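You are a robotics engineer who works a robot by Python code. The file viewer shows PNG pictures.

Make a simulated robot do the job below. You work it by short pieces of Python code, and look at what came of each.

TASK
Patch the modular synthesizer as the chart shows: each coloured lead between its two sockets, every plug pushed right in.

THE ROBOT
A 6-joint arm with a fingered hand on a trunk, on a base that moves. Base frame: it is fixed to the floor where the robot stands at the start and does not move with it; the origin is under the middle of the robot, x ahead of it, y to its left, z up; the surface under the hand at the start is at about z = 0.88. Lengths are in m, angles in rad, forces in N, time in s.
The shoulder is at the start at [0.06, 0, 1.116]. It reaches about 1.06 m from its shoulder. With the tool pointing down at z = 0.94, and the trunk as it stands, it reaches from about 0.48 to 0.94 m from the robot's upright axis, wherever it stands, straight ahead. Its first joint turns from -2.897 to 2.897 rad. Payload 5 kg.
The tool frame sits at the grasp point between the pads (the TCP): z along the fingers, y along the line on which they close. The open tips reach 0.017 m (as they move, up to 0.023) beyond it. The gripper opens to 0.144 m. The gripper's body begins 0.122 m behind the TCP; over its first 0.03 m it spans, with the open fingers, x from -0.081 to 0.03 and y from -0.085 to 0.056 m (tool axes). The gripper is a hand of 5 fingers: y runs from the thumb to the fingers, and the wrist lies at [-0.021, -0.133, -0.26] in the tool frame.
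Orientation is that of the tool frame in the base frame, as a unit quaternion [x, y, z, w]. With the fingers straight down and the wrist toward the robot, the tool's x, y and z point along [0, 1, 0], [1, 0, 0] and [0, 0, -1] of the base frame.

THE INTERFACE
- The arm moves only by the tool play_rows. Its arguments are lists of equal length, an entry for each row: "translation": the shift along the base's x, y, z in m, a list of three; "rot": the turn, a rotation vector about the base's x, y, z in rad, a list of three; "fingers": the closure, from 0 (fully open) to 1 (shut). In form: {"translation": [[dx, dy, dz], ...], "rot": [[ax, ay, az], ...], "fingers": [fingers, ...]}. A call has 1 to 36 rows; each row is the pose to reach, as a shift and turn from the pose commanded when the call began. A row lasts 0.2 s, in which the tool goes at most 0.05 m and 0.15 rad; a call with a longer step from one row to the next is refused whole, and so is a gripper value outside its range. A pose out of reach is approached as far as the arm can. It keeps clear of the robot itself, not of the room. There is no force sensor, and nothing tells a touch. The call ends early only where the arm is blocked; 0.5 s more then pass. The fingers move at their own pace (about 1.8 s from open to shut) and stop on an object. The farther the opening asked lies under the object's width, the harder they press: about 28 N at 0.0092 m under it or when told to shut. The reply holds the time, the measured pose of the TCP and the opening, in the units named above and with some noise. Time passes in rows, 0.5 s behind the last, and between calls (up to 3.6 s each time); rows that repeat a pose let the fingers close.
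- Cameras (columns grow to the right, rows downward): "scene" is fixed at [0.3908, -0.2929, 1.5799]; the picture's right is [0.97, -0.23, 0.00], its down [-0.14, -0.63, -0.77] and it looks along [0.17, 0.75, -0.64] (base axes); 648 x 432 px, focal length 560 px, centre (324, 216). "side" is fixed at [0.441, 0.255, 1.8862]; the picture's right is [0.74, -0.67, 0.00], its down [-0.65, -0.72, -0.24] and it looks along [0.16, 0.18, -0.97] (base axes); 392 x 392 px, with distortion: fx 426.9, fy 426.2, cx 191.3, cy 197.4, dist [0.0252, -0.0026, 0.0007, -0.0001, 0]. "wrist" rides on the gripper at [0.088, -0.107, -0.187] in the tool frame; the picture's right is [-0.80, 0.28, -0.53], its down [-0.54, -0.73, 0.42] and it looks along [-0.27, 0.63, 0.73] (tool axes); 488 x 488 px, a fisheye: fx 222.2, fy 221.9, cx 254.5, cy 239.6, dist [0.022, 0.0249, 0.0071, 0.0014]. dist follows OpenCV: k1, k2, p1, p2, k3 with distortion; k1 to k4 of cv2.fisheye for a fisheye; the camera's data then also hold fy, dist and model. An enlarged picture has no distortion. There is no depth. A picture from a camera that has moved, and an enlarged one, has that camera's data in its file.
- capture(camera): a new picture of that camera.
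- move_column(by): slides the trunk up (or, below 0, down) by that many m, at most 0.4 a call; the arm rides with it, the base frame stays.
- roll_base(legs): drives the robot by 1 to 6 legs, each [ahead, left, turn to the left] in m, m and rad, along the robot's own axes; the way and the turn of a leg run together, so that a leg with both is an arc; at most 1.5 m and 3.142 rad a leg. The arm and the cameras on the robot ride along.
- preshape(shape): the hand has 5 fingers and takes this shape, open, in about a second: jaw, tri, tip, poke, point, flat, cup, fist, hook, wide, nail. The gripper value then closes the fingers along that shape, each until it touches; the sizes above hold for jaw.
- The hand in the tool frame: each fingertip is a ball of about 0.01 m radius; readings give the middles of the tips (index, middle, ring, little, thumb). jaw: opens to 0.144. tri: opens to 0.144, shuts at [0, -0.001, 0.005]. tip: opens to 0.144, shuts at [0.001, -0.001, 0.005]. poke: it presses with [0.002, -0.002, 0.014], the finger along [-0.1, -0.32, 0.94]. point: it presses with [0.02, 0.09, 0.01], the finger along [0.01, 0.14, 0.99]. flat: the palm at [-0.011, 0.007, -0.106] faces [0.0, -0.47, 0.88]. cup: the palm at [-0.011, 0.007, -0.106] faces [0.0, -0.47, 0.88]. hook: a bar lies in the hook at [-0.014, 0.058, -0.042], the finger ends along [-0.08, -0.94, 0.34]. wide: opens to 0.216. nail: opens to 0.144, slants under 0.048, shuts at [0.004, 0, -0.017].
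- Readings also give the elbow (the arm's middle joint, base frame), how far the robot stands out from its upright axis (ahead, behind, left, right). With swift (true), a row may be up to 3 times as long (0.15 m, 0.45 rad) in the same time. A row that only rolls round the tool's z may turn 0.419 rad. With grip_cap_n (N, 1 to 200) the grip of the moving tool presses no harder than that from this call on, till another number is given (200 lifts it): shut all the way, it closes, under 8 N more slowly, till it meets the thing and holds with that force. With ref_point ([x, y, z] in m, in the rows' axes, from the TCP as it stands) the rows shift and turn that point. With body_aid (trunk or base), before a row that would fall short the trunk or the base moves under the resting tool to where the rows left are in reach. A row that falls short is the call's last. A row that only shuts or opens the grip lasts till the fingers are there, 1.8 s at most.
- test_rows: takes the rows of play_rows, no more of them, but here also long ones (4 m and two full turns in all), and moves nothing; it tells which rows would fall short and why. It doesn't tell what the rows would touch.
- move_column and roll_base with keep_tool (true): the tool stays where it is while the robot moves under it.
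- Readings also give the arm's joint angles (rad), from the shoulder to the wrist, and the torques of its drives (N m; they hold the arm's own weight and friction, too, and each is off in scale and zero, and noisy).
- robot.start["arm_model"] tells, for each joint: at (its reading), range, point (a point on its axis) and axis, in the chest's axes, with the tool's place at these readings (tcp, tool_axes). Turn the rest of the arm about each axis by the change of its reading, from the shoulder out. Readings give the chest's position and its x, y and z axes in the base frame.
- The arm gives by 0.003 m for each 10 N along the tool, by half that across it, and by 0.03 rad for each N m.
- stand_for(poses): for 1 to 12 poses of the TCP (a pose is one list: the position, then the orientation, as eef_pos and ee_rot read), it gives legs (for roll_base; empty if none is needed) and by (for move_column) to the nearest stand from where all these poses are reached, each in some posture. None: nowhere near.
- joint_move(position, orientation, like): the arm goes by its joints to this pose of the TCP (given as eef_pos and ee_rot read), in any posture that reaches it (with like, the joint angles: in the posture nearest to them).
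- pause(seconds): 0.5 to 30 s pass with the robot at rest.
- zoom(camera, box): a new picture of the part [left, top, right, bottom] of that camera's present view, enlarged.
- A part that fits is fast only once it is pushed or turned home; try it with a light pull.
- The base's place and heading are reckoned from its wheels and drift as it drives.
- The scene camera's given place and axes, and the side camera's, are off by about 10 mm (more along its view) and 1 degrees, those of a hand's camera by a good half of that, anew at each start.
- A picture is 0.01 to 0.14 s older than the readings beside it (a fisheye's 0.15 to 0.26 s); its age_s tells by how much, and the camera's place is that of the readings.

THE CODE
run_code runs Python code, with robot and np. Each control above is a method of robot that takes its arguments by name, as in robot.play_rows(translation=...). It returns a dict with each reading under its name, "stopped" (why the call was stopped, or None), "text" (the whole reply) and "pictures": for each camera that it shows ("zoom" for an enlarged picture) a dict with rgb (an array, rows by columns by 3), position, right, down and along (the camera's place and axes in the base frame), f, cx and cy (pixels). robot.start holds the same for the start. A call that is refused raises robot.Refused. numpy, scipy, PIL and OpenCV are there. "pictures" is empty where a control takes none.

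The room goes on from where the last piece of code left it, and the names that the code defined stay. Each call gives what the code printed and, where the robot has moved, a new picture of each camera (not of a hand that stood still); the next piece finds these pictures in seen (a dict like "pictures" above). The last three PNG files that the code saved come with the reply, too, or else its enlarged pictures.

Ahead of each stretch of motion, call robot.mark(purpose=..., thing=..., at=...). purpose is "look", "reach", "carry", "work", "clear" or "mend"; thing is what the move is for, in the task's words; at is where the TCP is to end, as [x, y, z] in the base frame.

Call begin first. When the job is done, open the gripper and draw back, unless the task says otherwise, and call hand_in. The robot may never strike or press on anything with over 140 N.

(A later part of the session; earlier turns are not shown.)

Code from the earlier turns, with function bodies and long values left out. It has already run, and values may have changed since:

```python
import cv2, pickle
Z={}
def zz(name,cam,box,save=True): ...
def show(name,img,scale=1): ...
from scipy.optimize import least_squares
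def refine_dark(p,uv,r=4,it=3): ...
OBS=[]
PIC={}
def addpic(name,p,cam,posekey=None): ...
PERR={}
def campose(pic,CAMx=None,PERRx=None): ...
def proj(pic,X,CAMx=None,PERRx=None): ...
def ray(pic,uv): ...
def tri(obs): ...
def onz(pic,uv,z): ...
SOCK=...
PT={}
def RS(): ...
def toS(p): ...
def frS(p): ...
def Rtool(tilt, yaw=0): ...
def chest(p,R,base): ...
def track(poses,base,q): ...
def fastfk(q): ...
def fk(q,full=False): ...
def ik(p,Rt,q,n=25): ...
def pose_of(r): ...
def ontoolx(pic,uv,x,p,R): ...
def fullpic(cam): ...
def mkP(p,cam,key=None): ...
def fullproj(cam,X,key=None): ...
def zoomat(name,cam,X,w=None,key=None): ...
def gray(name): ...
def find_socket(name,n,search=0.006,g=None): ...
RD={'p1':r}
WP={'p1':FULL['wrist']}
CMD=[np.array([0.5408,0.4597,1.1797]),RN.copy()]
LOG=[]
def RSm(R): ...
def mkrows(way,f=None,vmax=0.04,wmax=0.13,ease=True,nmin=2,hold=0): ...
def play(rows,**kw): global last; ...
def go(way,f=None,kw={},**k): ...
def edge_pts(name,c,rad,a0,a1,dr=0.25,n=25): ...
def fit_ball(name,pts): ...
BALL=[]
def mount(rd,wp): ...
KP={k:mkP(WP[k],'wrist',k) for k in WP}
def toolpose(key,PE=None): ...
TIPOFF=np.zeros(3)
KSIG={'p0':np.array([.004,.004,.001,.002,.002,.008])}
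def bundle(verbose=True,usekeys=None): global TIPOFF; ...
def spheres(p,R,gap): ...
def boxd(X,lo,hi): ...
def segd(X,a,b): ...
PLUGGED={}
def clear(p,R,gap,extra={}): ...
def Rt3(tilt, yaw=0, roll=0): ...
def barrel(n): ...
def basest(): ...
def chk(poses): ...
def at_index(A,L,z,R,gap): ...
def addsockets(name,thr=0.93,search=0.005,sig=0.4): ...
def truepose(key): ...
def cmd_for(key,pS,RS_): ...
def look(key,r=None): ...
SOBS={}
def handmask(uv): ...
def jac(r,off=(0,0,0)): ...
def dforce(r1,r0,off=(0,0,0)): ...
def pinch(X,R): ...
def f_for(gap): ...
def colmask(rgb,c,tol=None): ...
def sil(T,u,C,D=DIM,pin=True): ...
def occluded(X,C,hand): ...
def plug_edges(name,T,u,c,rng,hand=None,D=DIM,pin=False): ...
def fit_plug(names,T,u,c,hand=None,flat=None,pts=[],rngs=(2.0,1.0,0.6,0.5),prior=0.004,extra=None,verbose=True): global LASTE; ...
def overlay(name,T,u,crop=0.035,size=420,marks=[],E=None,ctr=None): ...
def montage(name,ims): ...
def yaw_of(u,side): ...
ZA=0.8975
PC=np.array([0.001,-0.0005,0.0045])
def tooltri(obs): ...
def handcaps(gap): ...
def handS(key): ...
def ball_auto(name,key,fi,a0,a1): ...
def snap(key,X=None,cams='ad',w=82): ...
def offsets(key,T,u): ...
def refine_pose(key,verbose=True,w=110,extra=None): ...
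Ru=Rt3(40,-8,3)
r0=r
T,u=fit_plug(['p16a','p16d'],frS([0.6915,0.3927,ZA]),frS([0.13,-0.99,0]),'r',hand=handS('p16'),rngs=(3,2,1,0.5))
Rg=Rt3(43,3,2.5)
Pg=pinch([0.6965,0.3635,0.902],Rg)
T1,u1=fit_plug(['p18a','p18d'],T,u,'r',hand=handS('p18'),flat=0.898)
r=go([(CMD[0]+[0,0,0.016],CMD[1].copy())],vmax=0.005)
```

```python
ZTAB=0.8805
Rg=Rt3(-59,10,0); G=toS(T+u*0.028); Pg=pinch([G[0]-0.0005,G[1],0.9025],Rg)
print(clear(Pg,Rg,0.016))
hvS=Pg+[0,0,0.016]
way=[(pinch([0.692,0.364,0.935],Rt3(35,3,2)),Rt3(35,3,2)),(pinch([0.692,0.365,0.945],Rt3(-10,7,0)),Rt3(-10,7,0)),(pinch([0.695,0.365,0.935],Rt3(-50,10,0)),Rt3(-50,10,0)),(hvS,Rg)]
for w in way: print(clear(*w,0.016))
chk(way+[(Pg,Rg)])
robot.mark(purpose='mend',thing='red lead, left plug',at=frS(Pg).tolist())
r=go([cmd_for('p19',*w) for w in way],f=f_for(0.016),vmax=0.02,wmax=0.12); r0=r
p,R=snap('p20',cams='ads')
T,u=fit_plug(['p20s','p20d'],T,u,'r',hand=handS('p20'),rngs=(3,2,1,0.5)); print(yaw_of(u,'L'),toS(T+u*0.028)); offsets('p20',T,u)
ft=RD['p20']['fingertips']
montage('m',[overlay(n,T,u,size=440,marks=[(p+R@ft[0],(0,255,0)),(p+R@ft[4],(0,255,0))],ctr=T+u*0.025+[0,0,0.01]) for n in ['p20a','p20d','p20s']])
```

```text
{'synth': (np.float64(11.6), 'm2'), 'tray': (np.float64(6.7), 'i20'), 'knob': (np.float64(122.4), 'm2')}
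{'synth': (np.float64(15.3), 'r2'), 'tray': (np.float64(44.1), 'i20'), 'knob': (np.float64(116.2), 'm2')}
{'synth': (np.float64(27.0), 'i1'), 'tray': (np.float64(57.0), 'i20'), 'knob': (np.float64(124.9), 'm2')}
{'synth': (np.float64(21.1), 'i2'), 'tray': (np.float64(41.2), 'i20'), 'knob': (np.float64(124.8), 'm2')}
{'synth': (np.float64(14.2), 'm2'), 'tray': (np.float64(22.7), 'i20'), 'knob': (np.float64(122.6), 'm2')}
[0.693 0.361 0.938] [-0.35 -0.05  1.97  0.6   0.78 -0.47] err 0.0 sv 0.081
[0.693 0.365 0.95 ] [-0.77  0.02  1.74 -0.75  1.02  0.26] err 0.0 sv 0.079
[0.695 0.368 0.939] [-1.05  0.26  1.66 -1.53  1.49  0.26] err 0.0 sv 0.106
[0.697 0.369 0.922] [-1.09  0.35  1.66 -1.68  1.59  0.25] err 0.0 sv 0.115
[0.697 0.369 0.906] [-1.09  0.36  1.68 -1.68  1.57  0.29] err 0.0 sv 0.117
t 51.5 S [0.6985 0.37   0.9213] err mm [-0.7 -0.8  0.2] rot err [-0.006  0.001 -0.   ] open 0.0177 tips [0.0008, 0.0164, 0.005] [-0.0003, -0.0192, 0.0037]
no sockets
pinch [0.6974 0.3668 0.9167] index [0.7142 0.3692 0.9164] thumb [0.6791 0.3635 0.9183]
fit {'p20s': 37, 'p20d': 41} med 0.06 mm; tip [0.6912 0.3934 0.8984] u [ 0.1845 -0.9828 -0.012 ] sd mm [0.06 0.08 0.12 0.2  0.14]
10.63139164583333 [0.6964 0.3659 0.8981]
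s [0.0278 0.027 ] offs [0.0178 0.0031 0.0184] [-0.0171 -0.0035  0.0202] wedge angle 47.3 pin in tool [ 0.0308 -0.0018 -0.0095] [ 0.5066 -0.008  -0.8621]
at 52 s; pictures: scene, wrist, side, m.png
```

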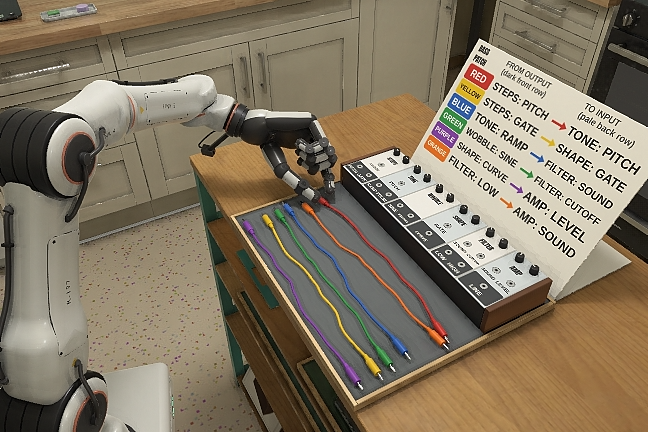

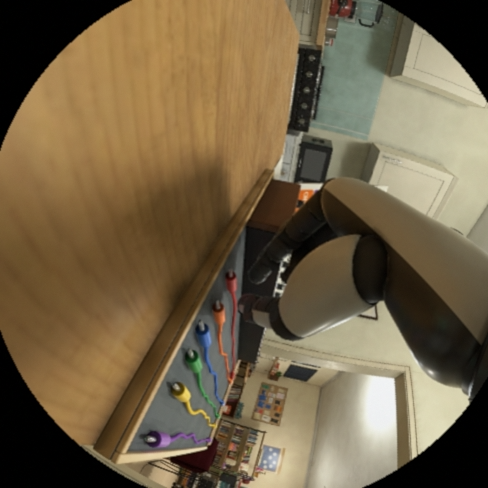

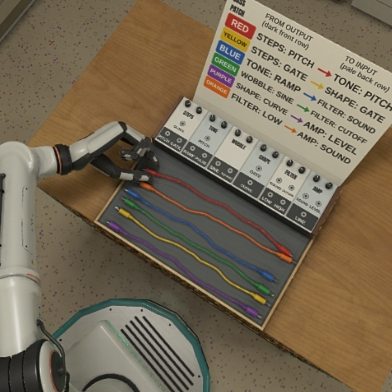

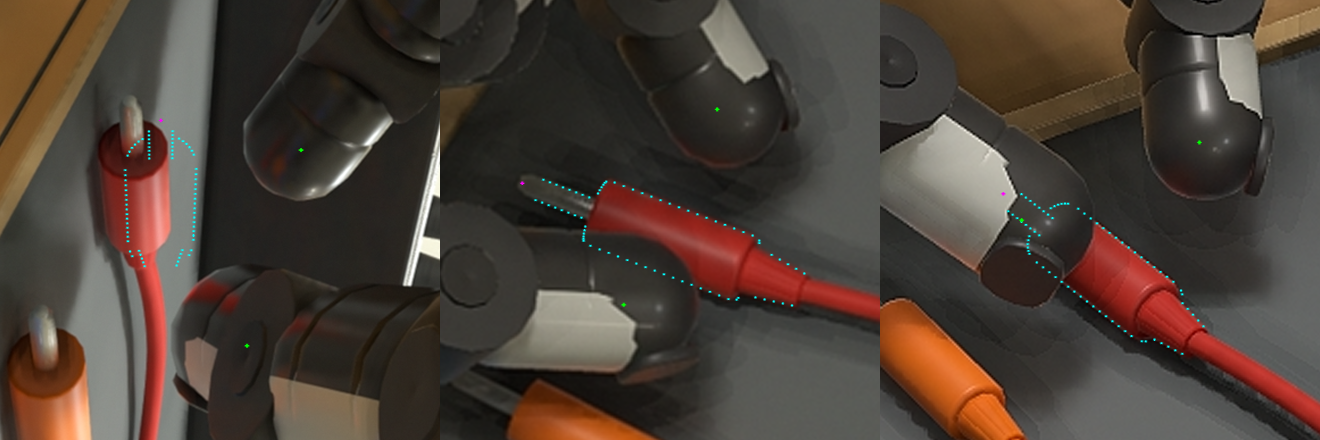

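```python
zoomat('p20b','wrist',frS([0.63,0.39,0.9]),w=110,key='p20'); zoomat('p20c','wrist',frS([0.555,0.40,0.895]),w=110,key='p20')
def marked(name,marks,s=1.4):
    im=cv2.resize(Z[name]['rgb'],None,fx=s,fy=s,interpolation=cv2.INTER_CUBIC)
    for X in marks: cv2.circle(im,tuple(int(x) for x in proj(name,X)*s),2,(255,0,255),-1)
    return im
mk=[PT[c+'Lt'] for c in 'obgyp']+[frS([0.5237,0.4147,0.8955])]
montage('m',[marked('p20b',mk),marked('p20c',mk)])
```

```text
at 52 s; pictures: m.png
```

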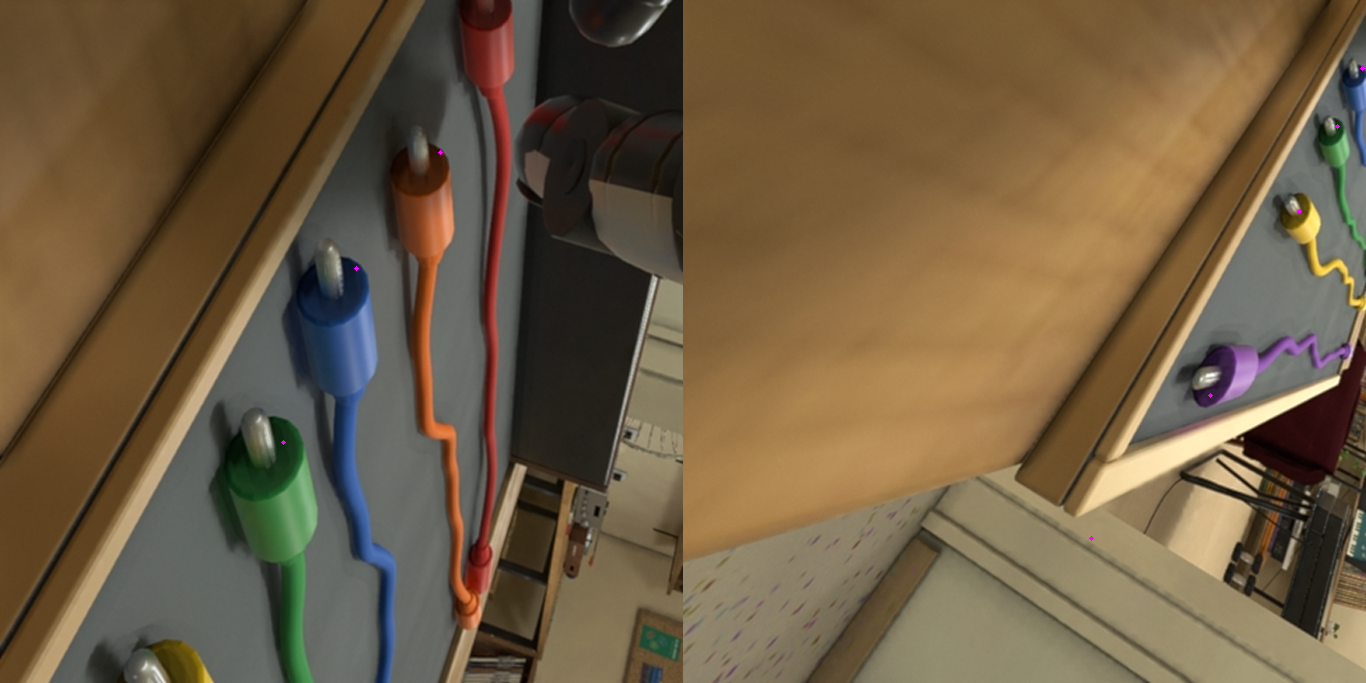

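```python
for pic,n,uv in [('p20b','oLt',(418,133)),('p20b','bLt',(328,246)),('p20b','gLt',(256,416)),('p20c','pLt',(515,382)),('p20c','yLt',(608,199)),('p20c','rimFL',(391,515))]: OBS.append((pic,n,np.array(uv)/1.4,1.2))
for pic,uv in [('b',np.array((38,285))/1.6),('s3',np.array((36,719))/2.4),('p2b',np.array((146,794))/2),('p1b',np.array((223,741))/2)]: OBS.append((pic,'rimFL',uv,1.0))
for k in ['p4','p5','p9','p12','p14','p16']: OBS.extend(SOBS[k])
ims=[]
for name,fi,a0,a1 in [('p20s',0,50,180),('p20d',0,20,150),('p20d',4,-50,50),('p20a',0,40,200),('p20a',4,170,270),('p20s',4,-70,20),('p14d',0,130,250),('p14a',0,130,220),('p11s',0,60,200),('p11a',0,40,200)]:
    key=name[:-1]; c,pts=ball_auto(name,key,fi,a0,a1); BALL.append((name,key,fi,c))
    im=cv2.resize(Z[name]['rgb'],None,fx=2,fy=2,interpolation=cv2.INTER_CUBIC)
    for q in pts: cv2.circle(im,tuple(int(x) for x in q*2),1,(0,255,0),-1)
    ims.append(cv2.resize(cv2.getRectSubPix(im,(260,260),tuple(float(x) for x in c*2)),(135,135)))
montage('m',ims)
for k in KP:
    if k!='p0': KSIG[k]=np.array([.001]*3+[.003]*3)
KSIG['p0']=np.array([.004,.004,.001,.003,.003,.008])
s=bundle()
for n in ['PITCHo','LINE','oLt','rimFL']: print(n,toS(PT[n]))
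```

```text
cost 74.9393922325798 590 tipoff [-0.0001  0.      0.0011]
scene [-0.0007 -0.0019 -0.0054 -0.0068 -0.0058  0.0083]
side [ 0.002   0.0028  0.0008 -0.0018  0.0014  0.002 ]
wrist [-0.0038  0.0004  0.0058  0.0027  0.0082 -0.0104]
p0 [ 0.0002  0.0026 -0.0017  0.001  -0.0022 -0.0051]
p1 [ 0.0011 -0.0001  0.0003  0.0005 -0.0017 -0.0014]
p11 [-0.0013  0.     -0.0003  0.0001  0.0027  0.0006]
p12 [ 0.0006  0.0002 -0.     -0.0062 -0.0011  0.0049]
p14 [-0.0003  0.0001  0.0006 -0.0006 -0.0008 -0.001 ]
p16 [ 0.0005 -0.0003  0.0003 -0.0017 -0.0018 -0.0003]
p2 [ 0.0001  0.0006 -0.0014  0.0018 -0.0013 -0.0004]
p20 [-0.0002 -0.0004  0.0024 -0.0012  0.0012  0.0005]
p3 [-0.     -0.0002 -0.0003  0.0002  0.0012  0.0021]
p4 [ 0.0012 -0.0008 -0.0006 -0.0006  0.0011 -0.0002]
p5 [-0.0009  0.0005  0.0003  0.0015  0.0021 -0.0019]
p9 [-0.0006  0.0003  0.0006 -0.     -0.001  -0.0007]
s1 0.1; s2 0.04; c 0.05; w2 0.09; w3 0.08; d 0.12; e 0.05; s3 0.38; w4 0.55; b 0.57; a 0.22; w5 0.41; p1a 0.09; p1b 0.47; p2a 0.06; p2b 0.4; p3a 0.33; p3b 0.06; p3c 0.14; p20b 0.55; p20c 0.76; p4z0 0.06; p4z1 0.05; p4z2 0.07; p5z0 0.13; p5z1 0.05; p9z0 0.14; p9z1 0.03; p12z0 0.07; p12z1 0.06; p14z0 0.06; p14z1 0.05; p16z0 0.06; p16z1 0.06; 
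balls mm [[0.0, -1.5], [-0.1, -0.6], [-0.4, -0.0], [0.5, -0.7], [0.1, 0.0], [-0.4, 0.1], [0.1, 0.6], [0.5, -0.3], [-0.5, -0.7], [-0.0, 1.1], [0.6, 0.7], [-0.2, 1.4], [0.4, 0.1], [0.0, -1.7], [-0.6, -0.3], [-0.6, -0.1], [0.2, -0.1], [0.3, 0.1]]
sd wrist [0.0006 0.0006 0.0008 0.0018 0.0017 0.0021] sd socket [0.0006 0.0006 0.0008]
PITCHo [0.7879 0.377  0.9414]
LINE [0.7883 0.0119 0.9412]
oLt [0.6583 0.3857 0.8965]
rimFL [0.5235 0.4148 0.8939]
at 52 s; pictures: m.png
```

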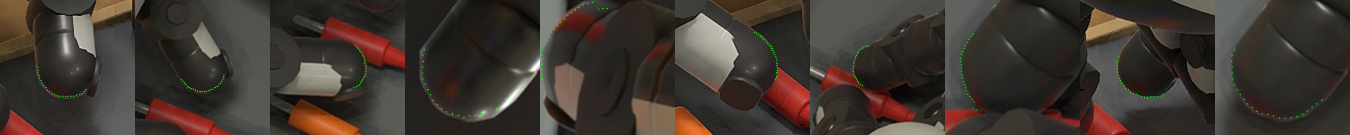

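```python
d=PT['LINE']-PT['PITCHo']; TH=np.arctan2(d[1],d[0])+np.pi/2
ZP=float(np.mean([PT[n][2] for n in SOCK])); AF=toS(PT['PITCHo'])[0]-0.0284
T,u=fit_plug(['p20s','p20d','p20a'],T,u,'r',hand=handS('p20'),rngs=(2,1,0.5)); ZA=ZP-0.0451; ZT=ZA-0.0055; print(np.degrees(TH),ZP,ZA,AF,yaw_of(u,'L'),toS(T+u*0.028))
PC=np.array([0.0008,-0.0005,0.0055])
def tips(key):
    p,R=toolpose(key); return [p+R@(np.array(RD[key]['fingertips'][i])+TIPOFF) for i in (0,4)]
def offsets(key,T,u):
    p,R=toolpose(key); o=[]
    for X in tips(key):
        v=X-T; s=v@u; o.append((s,v-s*u))
    ang=np.degrees(np.arccos(-(o[0][1]@o[1][1])/np.linalg.norm(o[0][1])/np.linalg.norm(o[1][1])))/2
    print('s',np.round([o[0][0],o[1][0]],4),'offs',toS(o[0][1]),toS(o[1][1]),'wedge',round(ang,1),'pin in tool',R.T@(T-p),R.T@-u)
offsets('p20',T,u)
Rg=Rt3(-59,11,0); G=toS(T+u*0.028); Pg=pinch([G[0]+0.0003,G[1],ZT+0.0085],Rg)
robot.mark(purpose='reach',thing='red lead, left plug',at=frS(Pg).tolist())
r=go([cmd_for('p20',Pg,Rg)],vmax=0.005); print('F',*dforce(r,r0,PC))
def fit_hand(key,balls,plugs=[],wr=True):
    """fit this pose's error from the fingertips in the fixed cameras and from static landmarks in the wrist view"""
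    B=[(n,fi,ball_auto2(n,key,fi,a0,a1)) for n,fi,a0,a1 in balls]
    def res(x):
        p,R=toolpose(key,{key:x}); r=[x/np.array([.0015]*3+[.003]*3)]
        for n,fi,c in B:
            X=p+R@(np.array(RD[key]['fingertips'][fi])+TIPOFF); r.append((proj(n,X)-c)*np.linalg.norm(X-PIC[n]['pos'])/PIC[n]['f']/0.0005)
        for o in SOBS.get(key,[]): r.append((proj(o[0],PT[o[1]],None,{key:x})-o[2])/0.3)
        return np.concatenate(r)
    s=least_squares(res,PERR.get(key,np.zeros(6)),x_scale=0.001,loss='soft_l1',f_scale=2); PERR[key]=s.x
    print(key,'hand perr',np.round(s.x*1000,1),'res mm',np.round(s.fun[6:6+2*len(B)]*0.5,1))
def ball_auto2(name,key,fi,a0,a1):
    p,R=toolpose(key); X=p+R@(np.array(RD[key]['fingertips'][fi])+TIPOFF); Rc,C,P=campose(name); rad=(0.0093 if fi==0 else 0.0108)*P['f']/((X-C)@Rc)[2]
    c=proj(name,X)
    for dr in (0.3,0.15,0.08):
        pts=edge_pts(name,c,rad,a0,a1,dr)
        c=least_squares(lambda x:np.linalg.norm(pts-x,axis=1)-rad,c,loss='cauchy',f_scale=0.6).x
    return c
PERR['p21']=PERR['p20'].copy()
p,R=snap('p21',cams='ads')
BL=lambda k:[(k+'s',0,50,180),(k+'d',0,20,150),(k+'d',4,-50,50),(k+'s',4,-70,20)]
fit_hand('p21',BL('p21'))
offsets('p21',T,u); print([toS(x) for x in tips('p21')])
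montage('m',[overlay(n,T,u,size=440,marks=[(x,(0,255,0)) for x in tips('p21')],ctr=T+u*0.025+[0,0,0.004]) for n in ['p21a','p21d','p21s']])
```

```text
fit {'p20s': 39, 'p20d': 41, 'p20a': 37} med 0.18 mm; tip [0.6923 0.3934 0.895 ] u [ 0.181  -0.9832  0.0228] sd mm [0.06 0.07 0.06 0.12 0.07]
15.609077325570825 0.9413229717724576 0.8962229717724576 0.7599254141964196 10.431379174974168 [0.6974 0.3658 0.8956]
s [0.0304 0.0297] offs [0.0167 0.0036 0.0227] [-0.0183 -0.0028  0.0247] wedge 53.1 pin in tool [ 0.0362 -0.0006 -0.0073] [ 0.5359 -0.005  -0.8443]
t 53.2 S [0.6989 0.3689 0.9054] err mm [-0.5 -2.2  3.8] rot err [-0.006 -0.007  0.001] open 0.0192 tips [0.0009, 0.0159, 0.0052] [0.0005, -0.0168, 0.0027]
F [ 1.0349 -1.7071  6.7252] [ 0.0871 -0.9404  0.5876 -0.0035 -0.0362  0.1169]
no sockets
pinch [0.6986 0.3648 0.9037] index [0.7147 0.3682 0.9039] thumb [0.6822 0.3638 0.9053]
p21 hand perr [ 0.4 -0.4  0.7 -0.5 -0.4  0.3] res mm [ 0.5  0.3  0.3 -3.1 -0.8  3.5 -0.2 -0.1]
s [0.0302 0.0287] offs [0.0177 0.0034 0.0063] [-0.0145 -0.0025  0.0077] wedge 23.5 pin in tool [ 0.0221 -0.0018 -0.0162] [ 0.5318  0.0123 -0.8468]
[array([0.7155, 0.3671, 0.902 ]), array([0.683 , 0.3627, 0.9033])]
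at 53 s; pictures: scene, wrist, side, m.png
```

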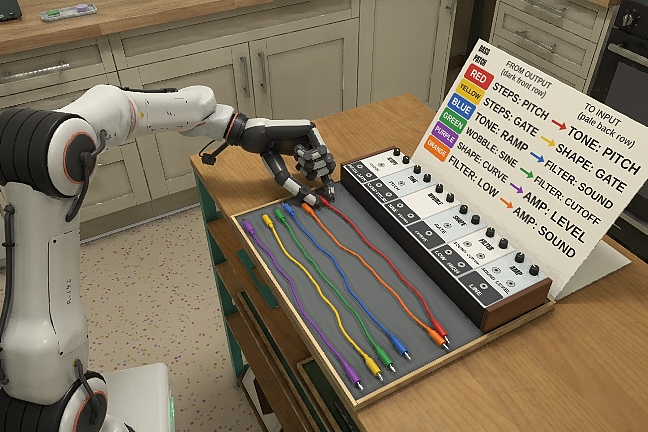

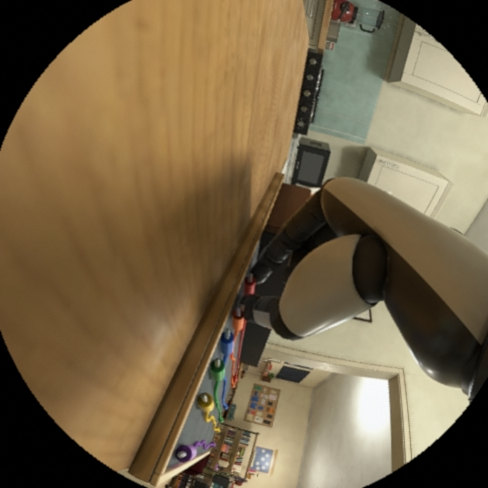

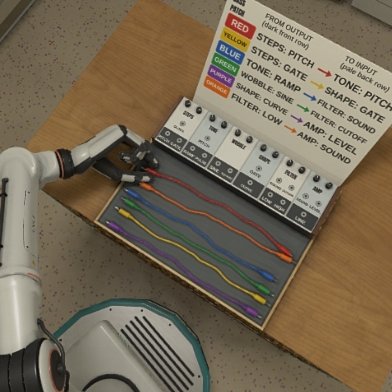

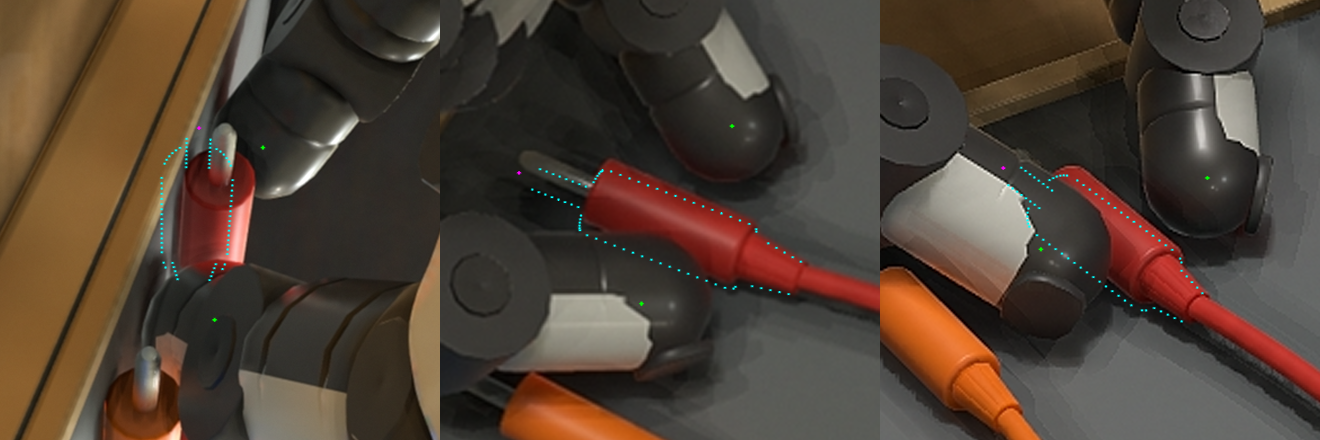

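```python
robot.mark(purpose='reach',thing='red lead, left plug',at=CMD[0].tolist())
r=play(dict(translation=[[0,0,0]]*2,rot=[[0,0,0]]*2,fingers=[1.0]*2),grip_cap_n=4); print('F',*dforce(r,r0,PC))
PERR['p22']=PERR['p21'].copy(); p,R=snap('p22',cams='ads')
robot.mark(purpose='carry',thing='red lead, left plug',at=(CMD[0]+[0,0,0.018]).tolist())
r=go([(CMD[0]+[0,0,0.018],CMD[1].copy())],vmax=0.006)
PERR['p23']=PERR['p21'].copy(); p,R=snap('p23',cams='ads')
ims=[[overlay(k+c,None,None,size=400,ctr=(tips(k)[0]+tips(k)[1])/2-[0,0,0.006]) for c in 'ads'] for k in ['p22','p23']]
show('m',np.concatenate([np.concatenate(x,1) for x in ims],0))
```

```text
t 53.8 S [0.699  0.3694 0.9056] err mm [-0.4 -1.7  4. ] rot err [-0.006 -0.009  0.002] open 0.0132 tips [0.0019, 0.0154, 0.0056] [-0.0007, -0.0137, 0.0035]
F [ 2.2464 -0.9378  7.2659] [-0.0077 -1.0274  0.8717 -0.0213 -0.0612  0.0905]
no sockets
pinch [0.6993 0.3652 0.9024] index [0.7148 0.3688 0.9016] thumb [0.6861 0.3636 0.9046]
t 55.5 S [0.699  0.3705 0.9193] err mm [-0.5 -0.7 -0.3] rot err [-0.     0.002  0.002] open 0.0 tips [0.0018, 0.0105, 0.0059] [0.0011, -0.0094, 0.0051]
no sockets
pinch [0.6982 0.366  0.9158] index [0.709  0.3683 0.9147] thumb [0.6894 0.3648 0.9157]
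at 55 s; pictures: scene, wrist, side, m.png
```

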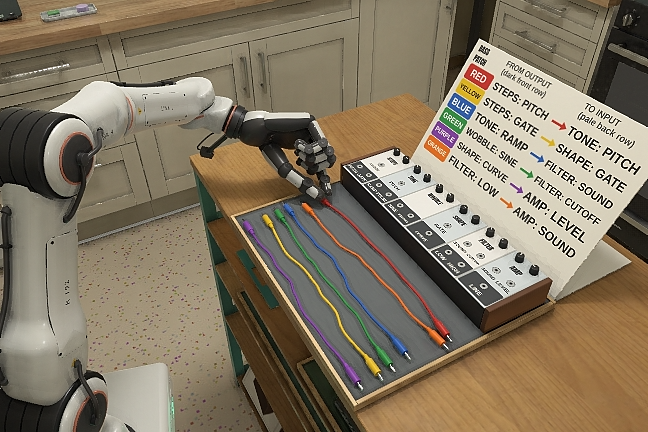

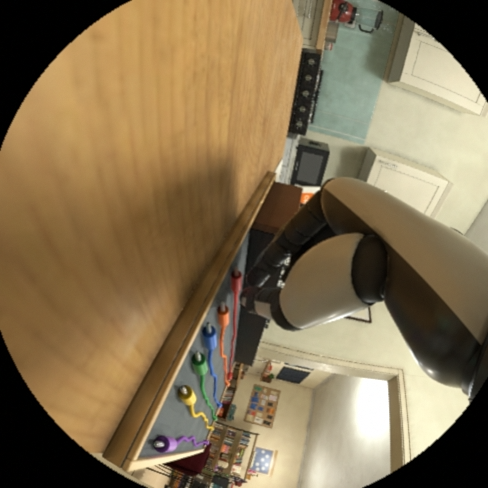

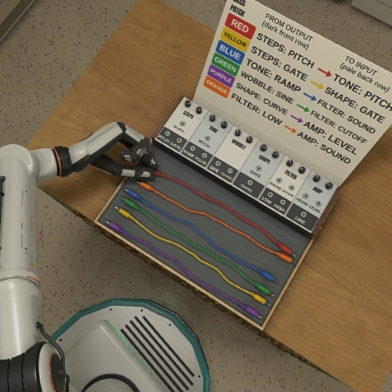

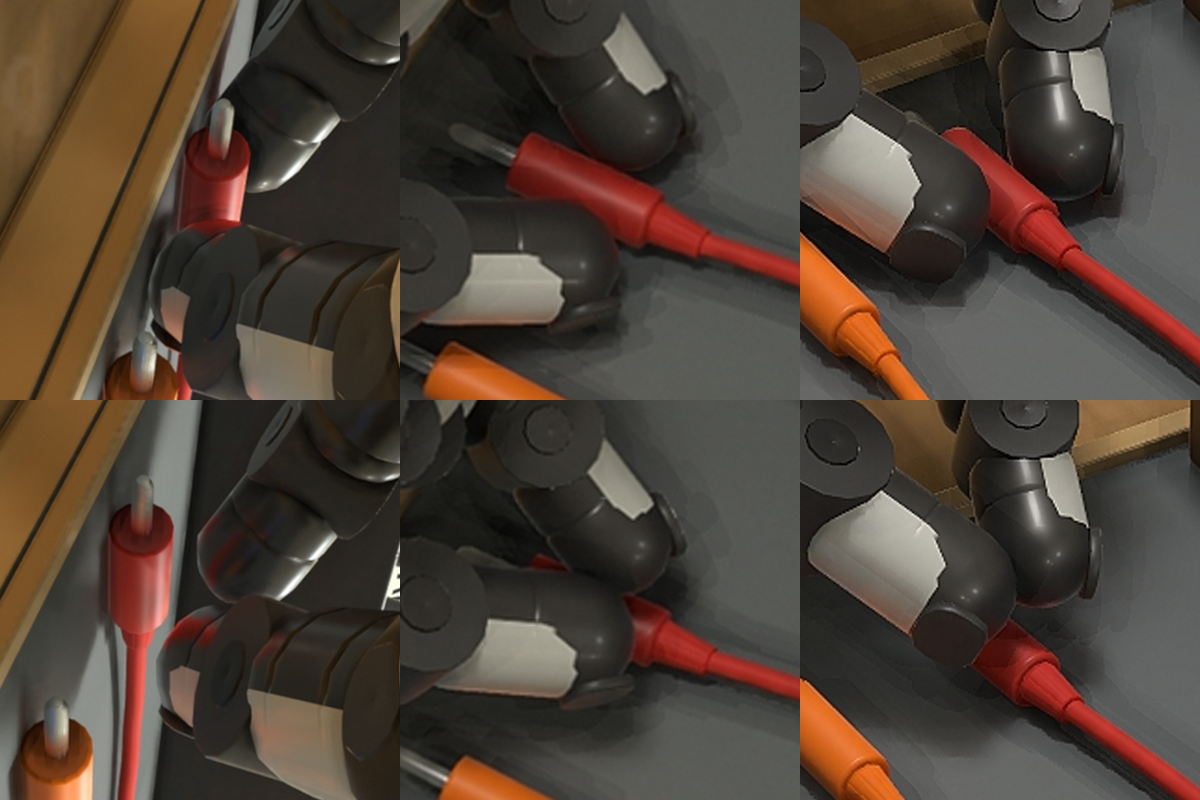

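```python
T,u=fit_plug(['p22s','p22d'],T+frS([0.002,0,0]),u,'r',hand=handS('p22'),rngs=(2,1,0.5),flat=ZA); print(yaw_of(u,'L'),toS(T+u*0.028))
prev=LOG[-3]  # command at the 7 N press
G=toS(T+u*0.028); Rg=Rt3(-59,yaw_of(u,'L')+1.5,-1.5); Pg=pinch([G[0],G[1],ZT+0.0085+0.0027],Rg)
robot.mark(purpose='mend',thing='red lead, left plug',at=frS(Pg).tolist())
tg=cmd_for('p20',Pg,Rg)
r=go([(tg[0]+[0,0,0.012],tg[1])],f=f_for(0.017),nmin=3)
r=go([tg],vmax=0.004); print('F',*dforce(r,r0,PC))
r=play(dict(translation=[[0,0,0]]*4,rot=[[0,0,0]]*4,fingers=[1.0]*4),grip_cap_n=8); print('F',*dforce(r,r0,PC))
PERR['p24']=PERR['p21'].copy(); p,R=snap('p24',cams='ads'); offsets('p24',T,u)
montage('m',[overlay('p24'+c,None,None,size=400,ctr=(tips('p24')[0]+tips('p24')[1])/2-[0,0,0.006]) for c in 'ads'])
```

```text
fit {'p22s': 40, 'p22d': 43} med 0.09 mm; tip [0.6977 0.3939 0.8964] u [ 0.1213 -0.9926  0.0053] sd mm [0.05 0.08 0.1  0.15 0.1 ]
6.969929827440823 [0.7011 0.3661 0.8965]
t 56.7 S [0.7002 0.3701 0.9152] err mm [-2.7 -1.3 -1.1] rot err [-0.    -0.001 -0.   ] open 0.018 tips [0.0007, 0.0182, 0.0049] [0.0001, -0.019, 0.0034]
t 58.0 S [0.7013 0.3708 0.9052] err mm [-1.6 -0.7  0.9] rot err [-0.001 -0.001 -0.003] open 0.0183 tips [0.0007, 0.0182, 0.0049] [-0.0019, -0.0184, 0.0038]
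F [0.2144 1.6498 1.9781] [-0.0027 -0.6114  0.5041 -0.0213 -0.0173  0.0854]
t 59.3 S [0.7027 0.3702 0.9056] err mm [-0.2 -1.3  1.3] rot err [ 0.001 -0.005  0.002] open 0.0023 tips [0.0016, 0.012, 0.0055] [-0.0013, -0.0121, 0.0046]
F [2.5542 0.0612 2.6954] [-0.0219 -0.691   0.6141 -0.0373 -0.0102  0.1127]
no sockets
pinch [0.704  0.3665 0.9018] index [0.7163 0.3688 0.9015] thumb [0.6925 0.3645 0.9036]
s [0.0283 0.0297] offs [0.0154 0.0019 0.0046] [-0.0086 -0.001   0.0066] wedge 26.9 pin in tool [ 0.0199 -0.0029 -0.0158] [ 0.5226  0.0257 -0.8522]
at 59 s; pictures: scene, wrist, side, m.png
```

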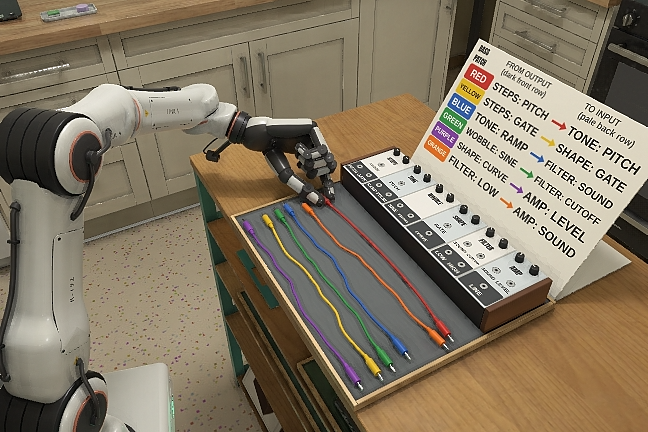

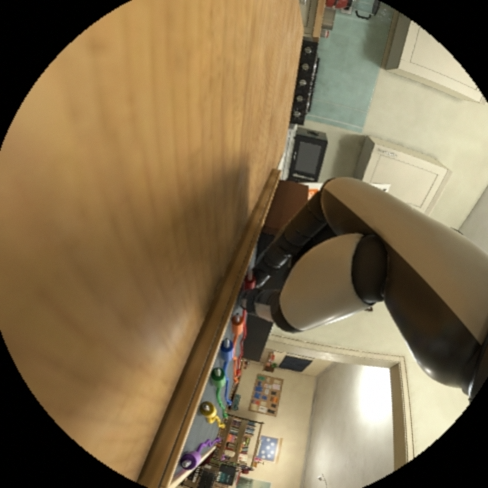

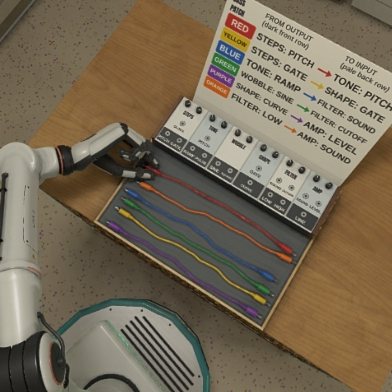

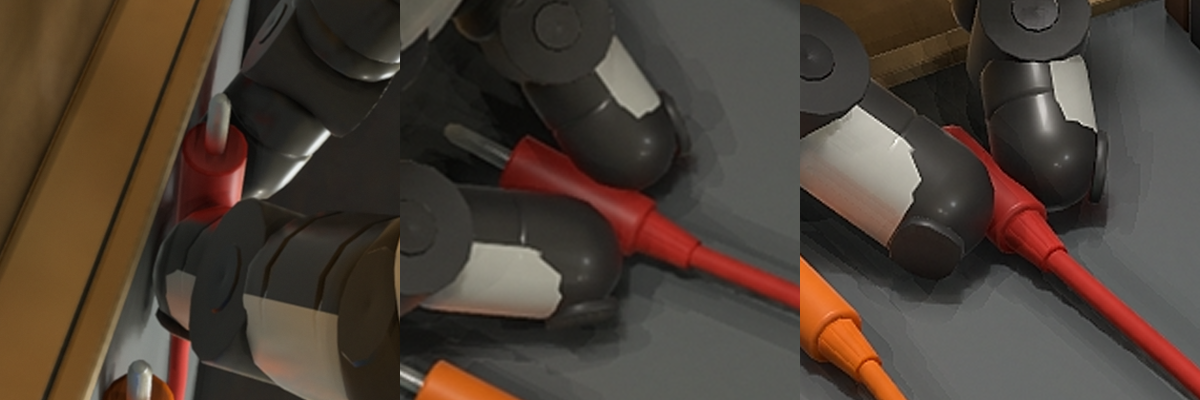

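```python
robot.mark(purpose='carry',thing='red lead, left plug',at=(CMD[0]+[0,0,0.014]).tolist())
r=go([(CMD[0]+[0,0,0.014],CMD[1].copy())],vmax=0.008)
PERR['p25']=PERR['p21'].copy(); p,R=snap('p25',cams='ads')
montage('m',[overlay('p25'+c,None,None,size=400,ctr=(tips('p25')[0]+tips('p25')[1])/2-[0,0,0.006]) for c in 'ads'])
```

```text
t 60.6 S [0.7022 0.3708 0.9189] err mm [-0.7 -0.6  0.6] rot err [ 0.002 -0.001  0.   ] open 0.0023 tips [0.0032, 0.0079, 0.0049] [0.0003, -0.0099, 0.0028]
no sockets
pinch [0.7017 0.3659 0.9152] index [0.7098 0.3688 0.9137] thumb [0.692  0.3665 0.9167]
at 61 s; pictures: scene, wrist, side, m.png
```

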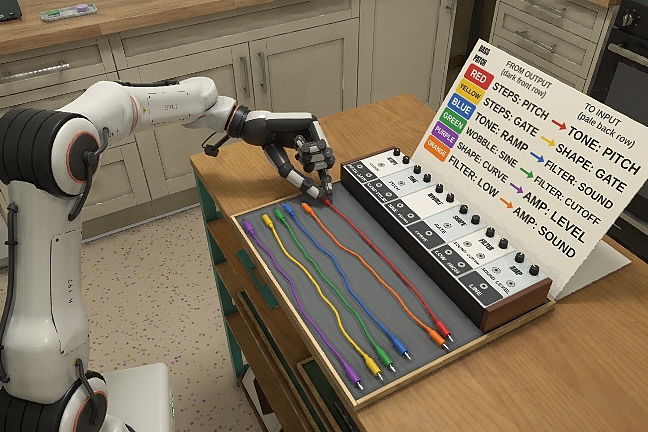

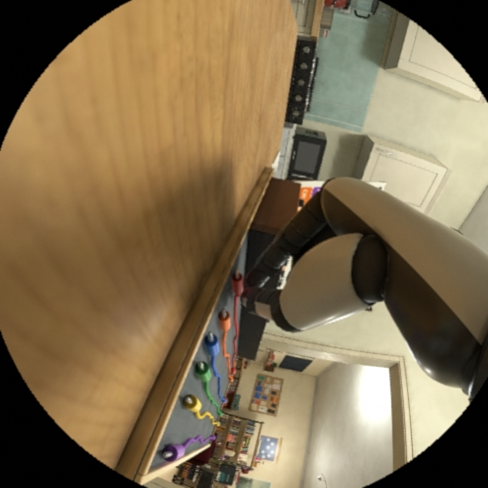

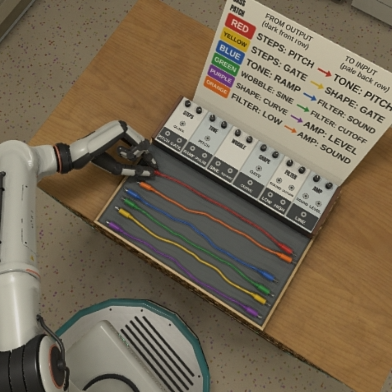

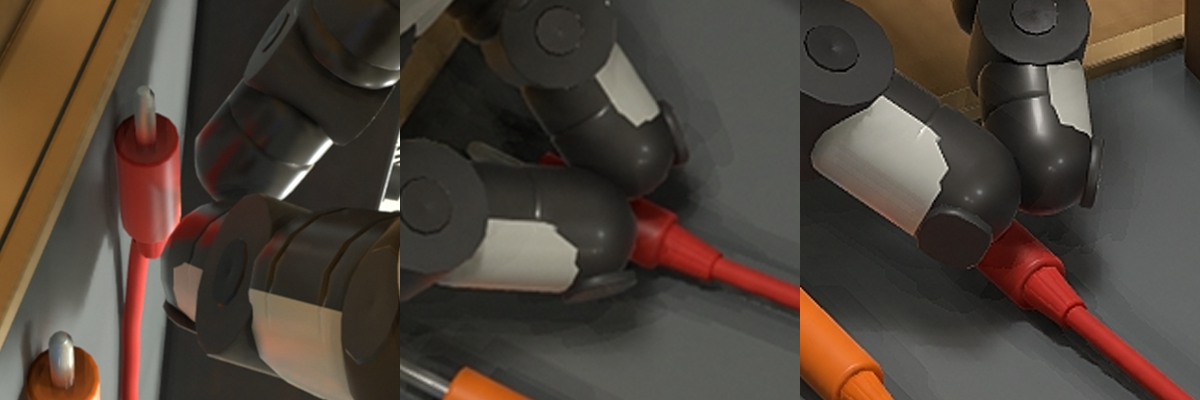

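```python
fit_hand('p24',[('p24s',0,50,170),('p24d',0,20,100),('p24d',4,-40,50),('p24s',4,-50,10)])
fit_hand('p25',[('p25s',0,40,110),('p25d',0,10,60),('p25d',4,0,50),('p25s',4,-20,20)])
T,u=fit_plug(['p24s','p24d'],T+frS([0.001,0,0]),u,'r',hand=handS('p24'),rngs=(2,1,0.5)); offsets('p24',T,u); print([toS(x) for x in tips('p24')],ZT)
ct=(tips('p25')[0]+tips('p25')[1])/2
montage('m',[overlay('p25'+c,None,None,size=640,crop=0.028,ctr=ct,marks=[(x,(0,255,0)) for x in tips('p25')]) for c in 'ds'])
def unover(name,uv,ctr,crop,size):
    Rc,C,P=campose(name); c=proj(name,ctr); ppm=P['f']/(((ctr-C)@Rc)[2]); h=crop*ppm; s=size/(2*h); return np.array(uv)/s+c-h
```

```text
p24 hand perr [ 0.2 -2.9  2.2 -1.2 -1.5 -2.3] res mm [-0.5  0.7 -2.  -0.5  0.2  0.4  2.3 -0.2]
p25 hand perr [ 1.8  0.3  0.8 -0.5 -0.6  1.1] res mm [ 1.4 -0.4 -0.8  0.6  0.8 -0.6 -2.8  0.6]
fit {'p24s': 32, 'p24d': 32} med 0.07 mm; tip [0.7009 0.3949 0.8967] u [ 0.0791 -0.9969 -0.0005] sd mm [0.05 0.08 0.1  0.14 0.1 ]
s [0.0309 0.0332] offs [0.0119 0.0009 0.0062] [-0.0121 -0.001   0.0083] wedge 30.9 pin in tool [ 0.0228  0.002  -0.0175] [ 0.5169  0.0656 -0.8535]
[array([0.7152, 0.365 , 0.9029]), array([0.6914, 0.3608, 0.905 ])] 0.8907229717724576
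at 61 s; pictures: m.png
```

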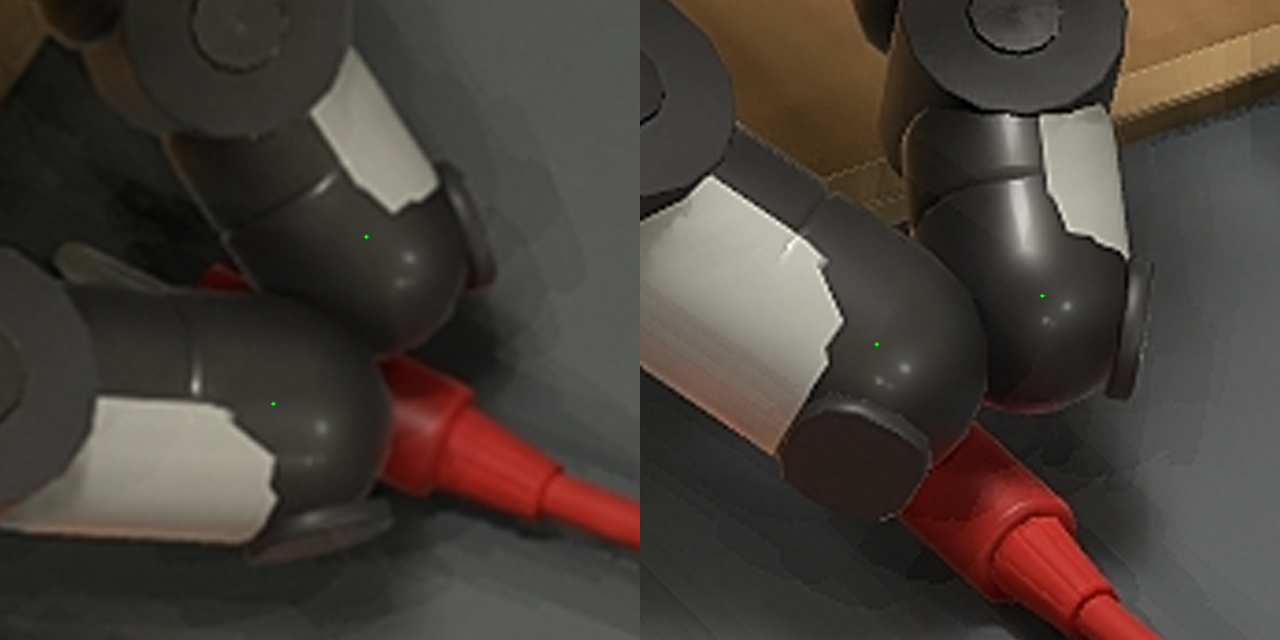

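```python
C=campose('p25a')[1]; print(toS(C))
zoomat('cs','scene',C); zoomat('cd','side',C,w=66); zoomat('p25e','side',frS([0.70,0.33,ZA]),w=66); zoomat('p25t','scene',frS([0.70,0.36,ZA]))
p,R=toolpose('p25')
mk=[(C,(0,255,0))]+[(C-[0,0,h],(255,0,0)) for h in (0.01,0.02,0.03)]
T2,u2=fit_plug(['p25e','p25t'],T,u,'r',hand=handS('p25'),rngs=(3,2,1,0.5)); print(yaw_of(u2,'L'),toS(T2+u2*0.028))
montage('m',[overlay(n,None,None,size=330,crop=0.04,ctr=C,marks=mk) for n in ['cs','cd']]+[overlay(n,T2,u2,size=330) for n in ['p25e','p25t']])
```

```text
[0.5695 0.5532 0.933 ]
fit {'p25e': 23, 'p25t': 31} med 0.04 mm; tip [0.699  0.3948 0.8974] u [ 0.107 -0.994 -0.022] sd mm [0.11 0.14 0.23 0.3  0.21]
6.142395684502621 [0.702  0.367  0.8968]
at 61 s; pictures: m.png
```

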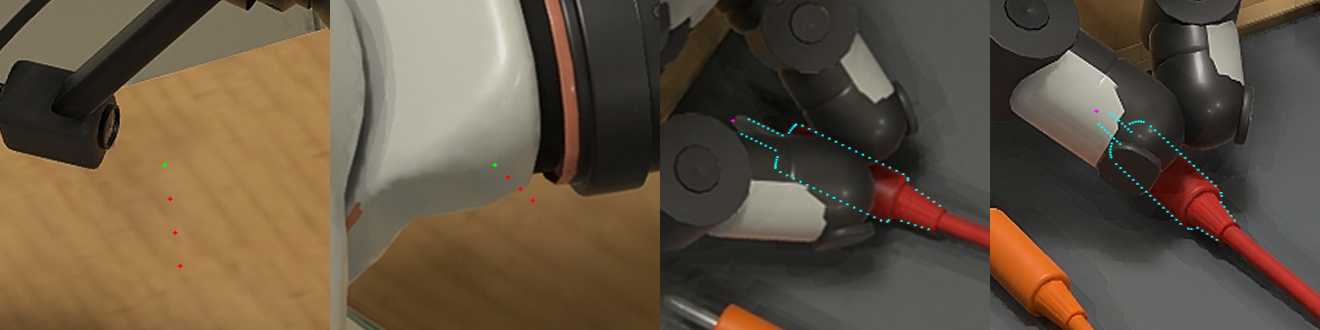

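```python
T,u=T2,u2
G=toS(T+u*0.0275); yw=yaw_of(u,'L')
Rg=Rt3(-61,yw+1.0,-4.5); Pg=pinch([G[0]-0.0008,G[1]+0.001,ZT+0.0103],Rg); print(clear(Pg,Rg,0.016))
tg=cmd_for('p20',Pg,Rg)
robot.mark(purpose='mend',thing='red lead, left plug',at=tg[0].tolist())
r=go([(tg[0]+[0,0,0.012],tg[1])],f=f_for(0.018),nmin=4); r0=r
r=go([tg],vmax=0.004); print('F',*dforce(r,r0,PC))
r=play(dict(translation=[[0,0,0]]*4,rot=[[0,0,0]]*4,fingers=[1.0]*4),grip_cap_n=5); print('F',*dforce(r,r0,PC))
dist=r['fingertips'][0][1]-r['fingertips'][4][1]; print('pad distance',dist)
PERR['p26']=PERR['p21'].copy(); p,R=snap('p26',cams='ads')
Rs=Rt3(-61,3.5,-4.5); Ps=pinch([0.688,0.4205+0.001,ZT+0.0103+0.0052],Rs); ts=cmd_for('p20',Ps,Rs)
robot.mark(purpose='carry',thing='red lead, left plug',at=ts[0].tolist())
r=go([(tg[0]+frS([-0.001,0.002,0.013]),tg[1]),(ts[0]+frS([0,-0.004,0.009]),ts[1]),ts],vmax=0.016)
PERR['p27']=PERR['p21'].copy(); p,R=snap('p27',cams='ads')
ims=[[overlay(k+c,None,None,size=400,ctr=(tips(k)[0]+tips(k)[1])/2-[0,0,0.006]) for c in 'ads'] for k in ['p26','p27']]
show('m',np.concatenate([np.concatenate(x,1) for x in ims],0))
```

```text
{'synth': (np.float64(10.2), 'm2'), 'tray': (np.float64(-1.0), 'cam0'), 'knob': (np.float64(120.2), 'm2')}
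t 61.7 S [0.7004 0.3726 0.917 ] err mm [-2.5 -1.3  1.7] rot err [ 0.001  0.002 -0.001] open 0.0163 tips [0.0014, 0.0194, 0.0059] [-0.0006, -0.0202, 0.0047]
t 63.1 S [0.701  0.3742 0.904 ] err mm [-1.8  0.3  0.7] rot err [-0.002  0.003 -0.002] open 0.0167 tips [0.0014, 0.0194, 0.0059] [-0.0017, -0.0203, 0.0041]
F [-0.2818  1.0944  3.6052] [ 0.1243 -1.0613  0.5229  0.0214 -0.0363  0.1292]
t 64.6 S [0.7016 0.3742 0.9035] err mm [-1.3  0.3  0.2] rot err [-0.002  0.     0.001] open 0.0032 tips [0.0018, 0.0106, 0.0061] [-0.0016, -0.0152, 0.0041]
F [ 0.8493 -0.4991  4.2937] [ 0.1291 -1.2256  0.641   0.0333 -0.0621  0.1168]
pad distance 0.0258
no sockets
pinch [0.7024 0.3694 0.9017] index [0.7135 0.3707 0.9014] thumb [0.6877 0.3676 0.9033]
t 66.3 S [0.6885 0.4255 0.9087] err mm [-1.5 -1.4  0.2] rot err [-0.001 -0.     0.003] open 0.0036 tips [0.0018, 0.0106, 0.0061] [-0.0005, -0.0159, 0.0039]
no sockets
pinch [0.6883 0.4209 0.9056] index [0.6995 0.4215 0.9054] thumb [0.6728 0.4207 0.9062]
at 66 s; pictures: scene, wrist, side, m.png
```

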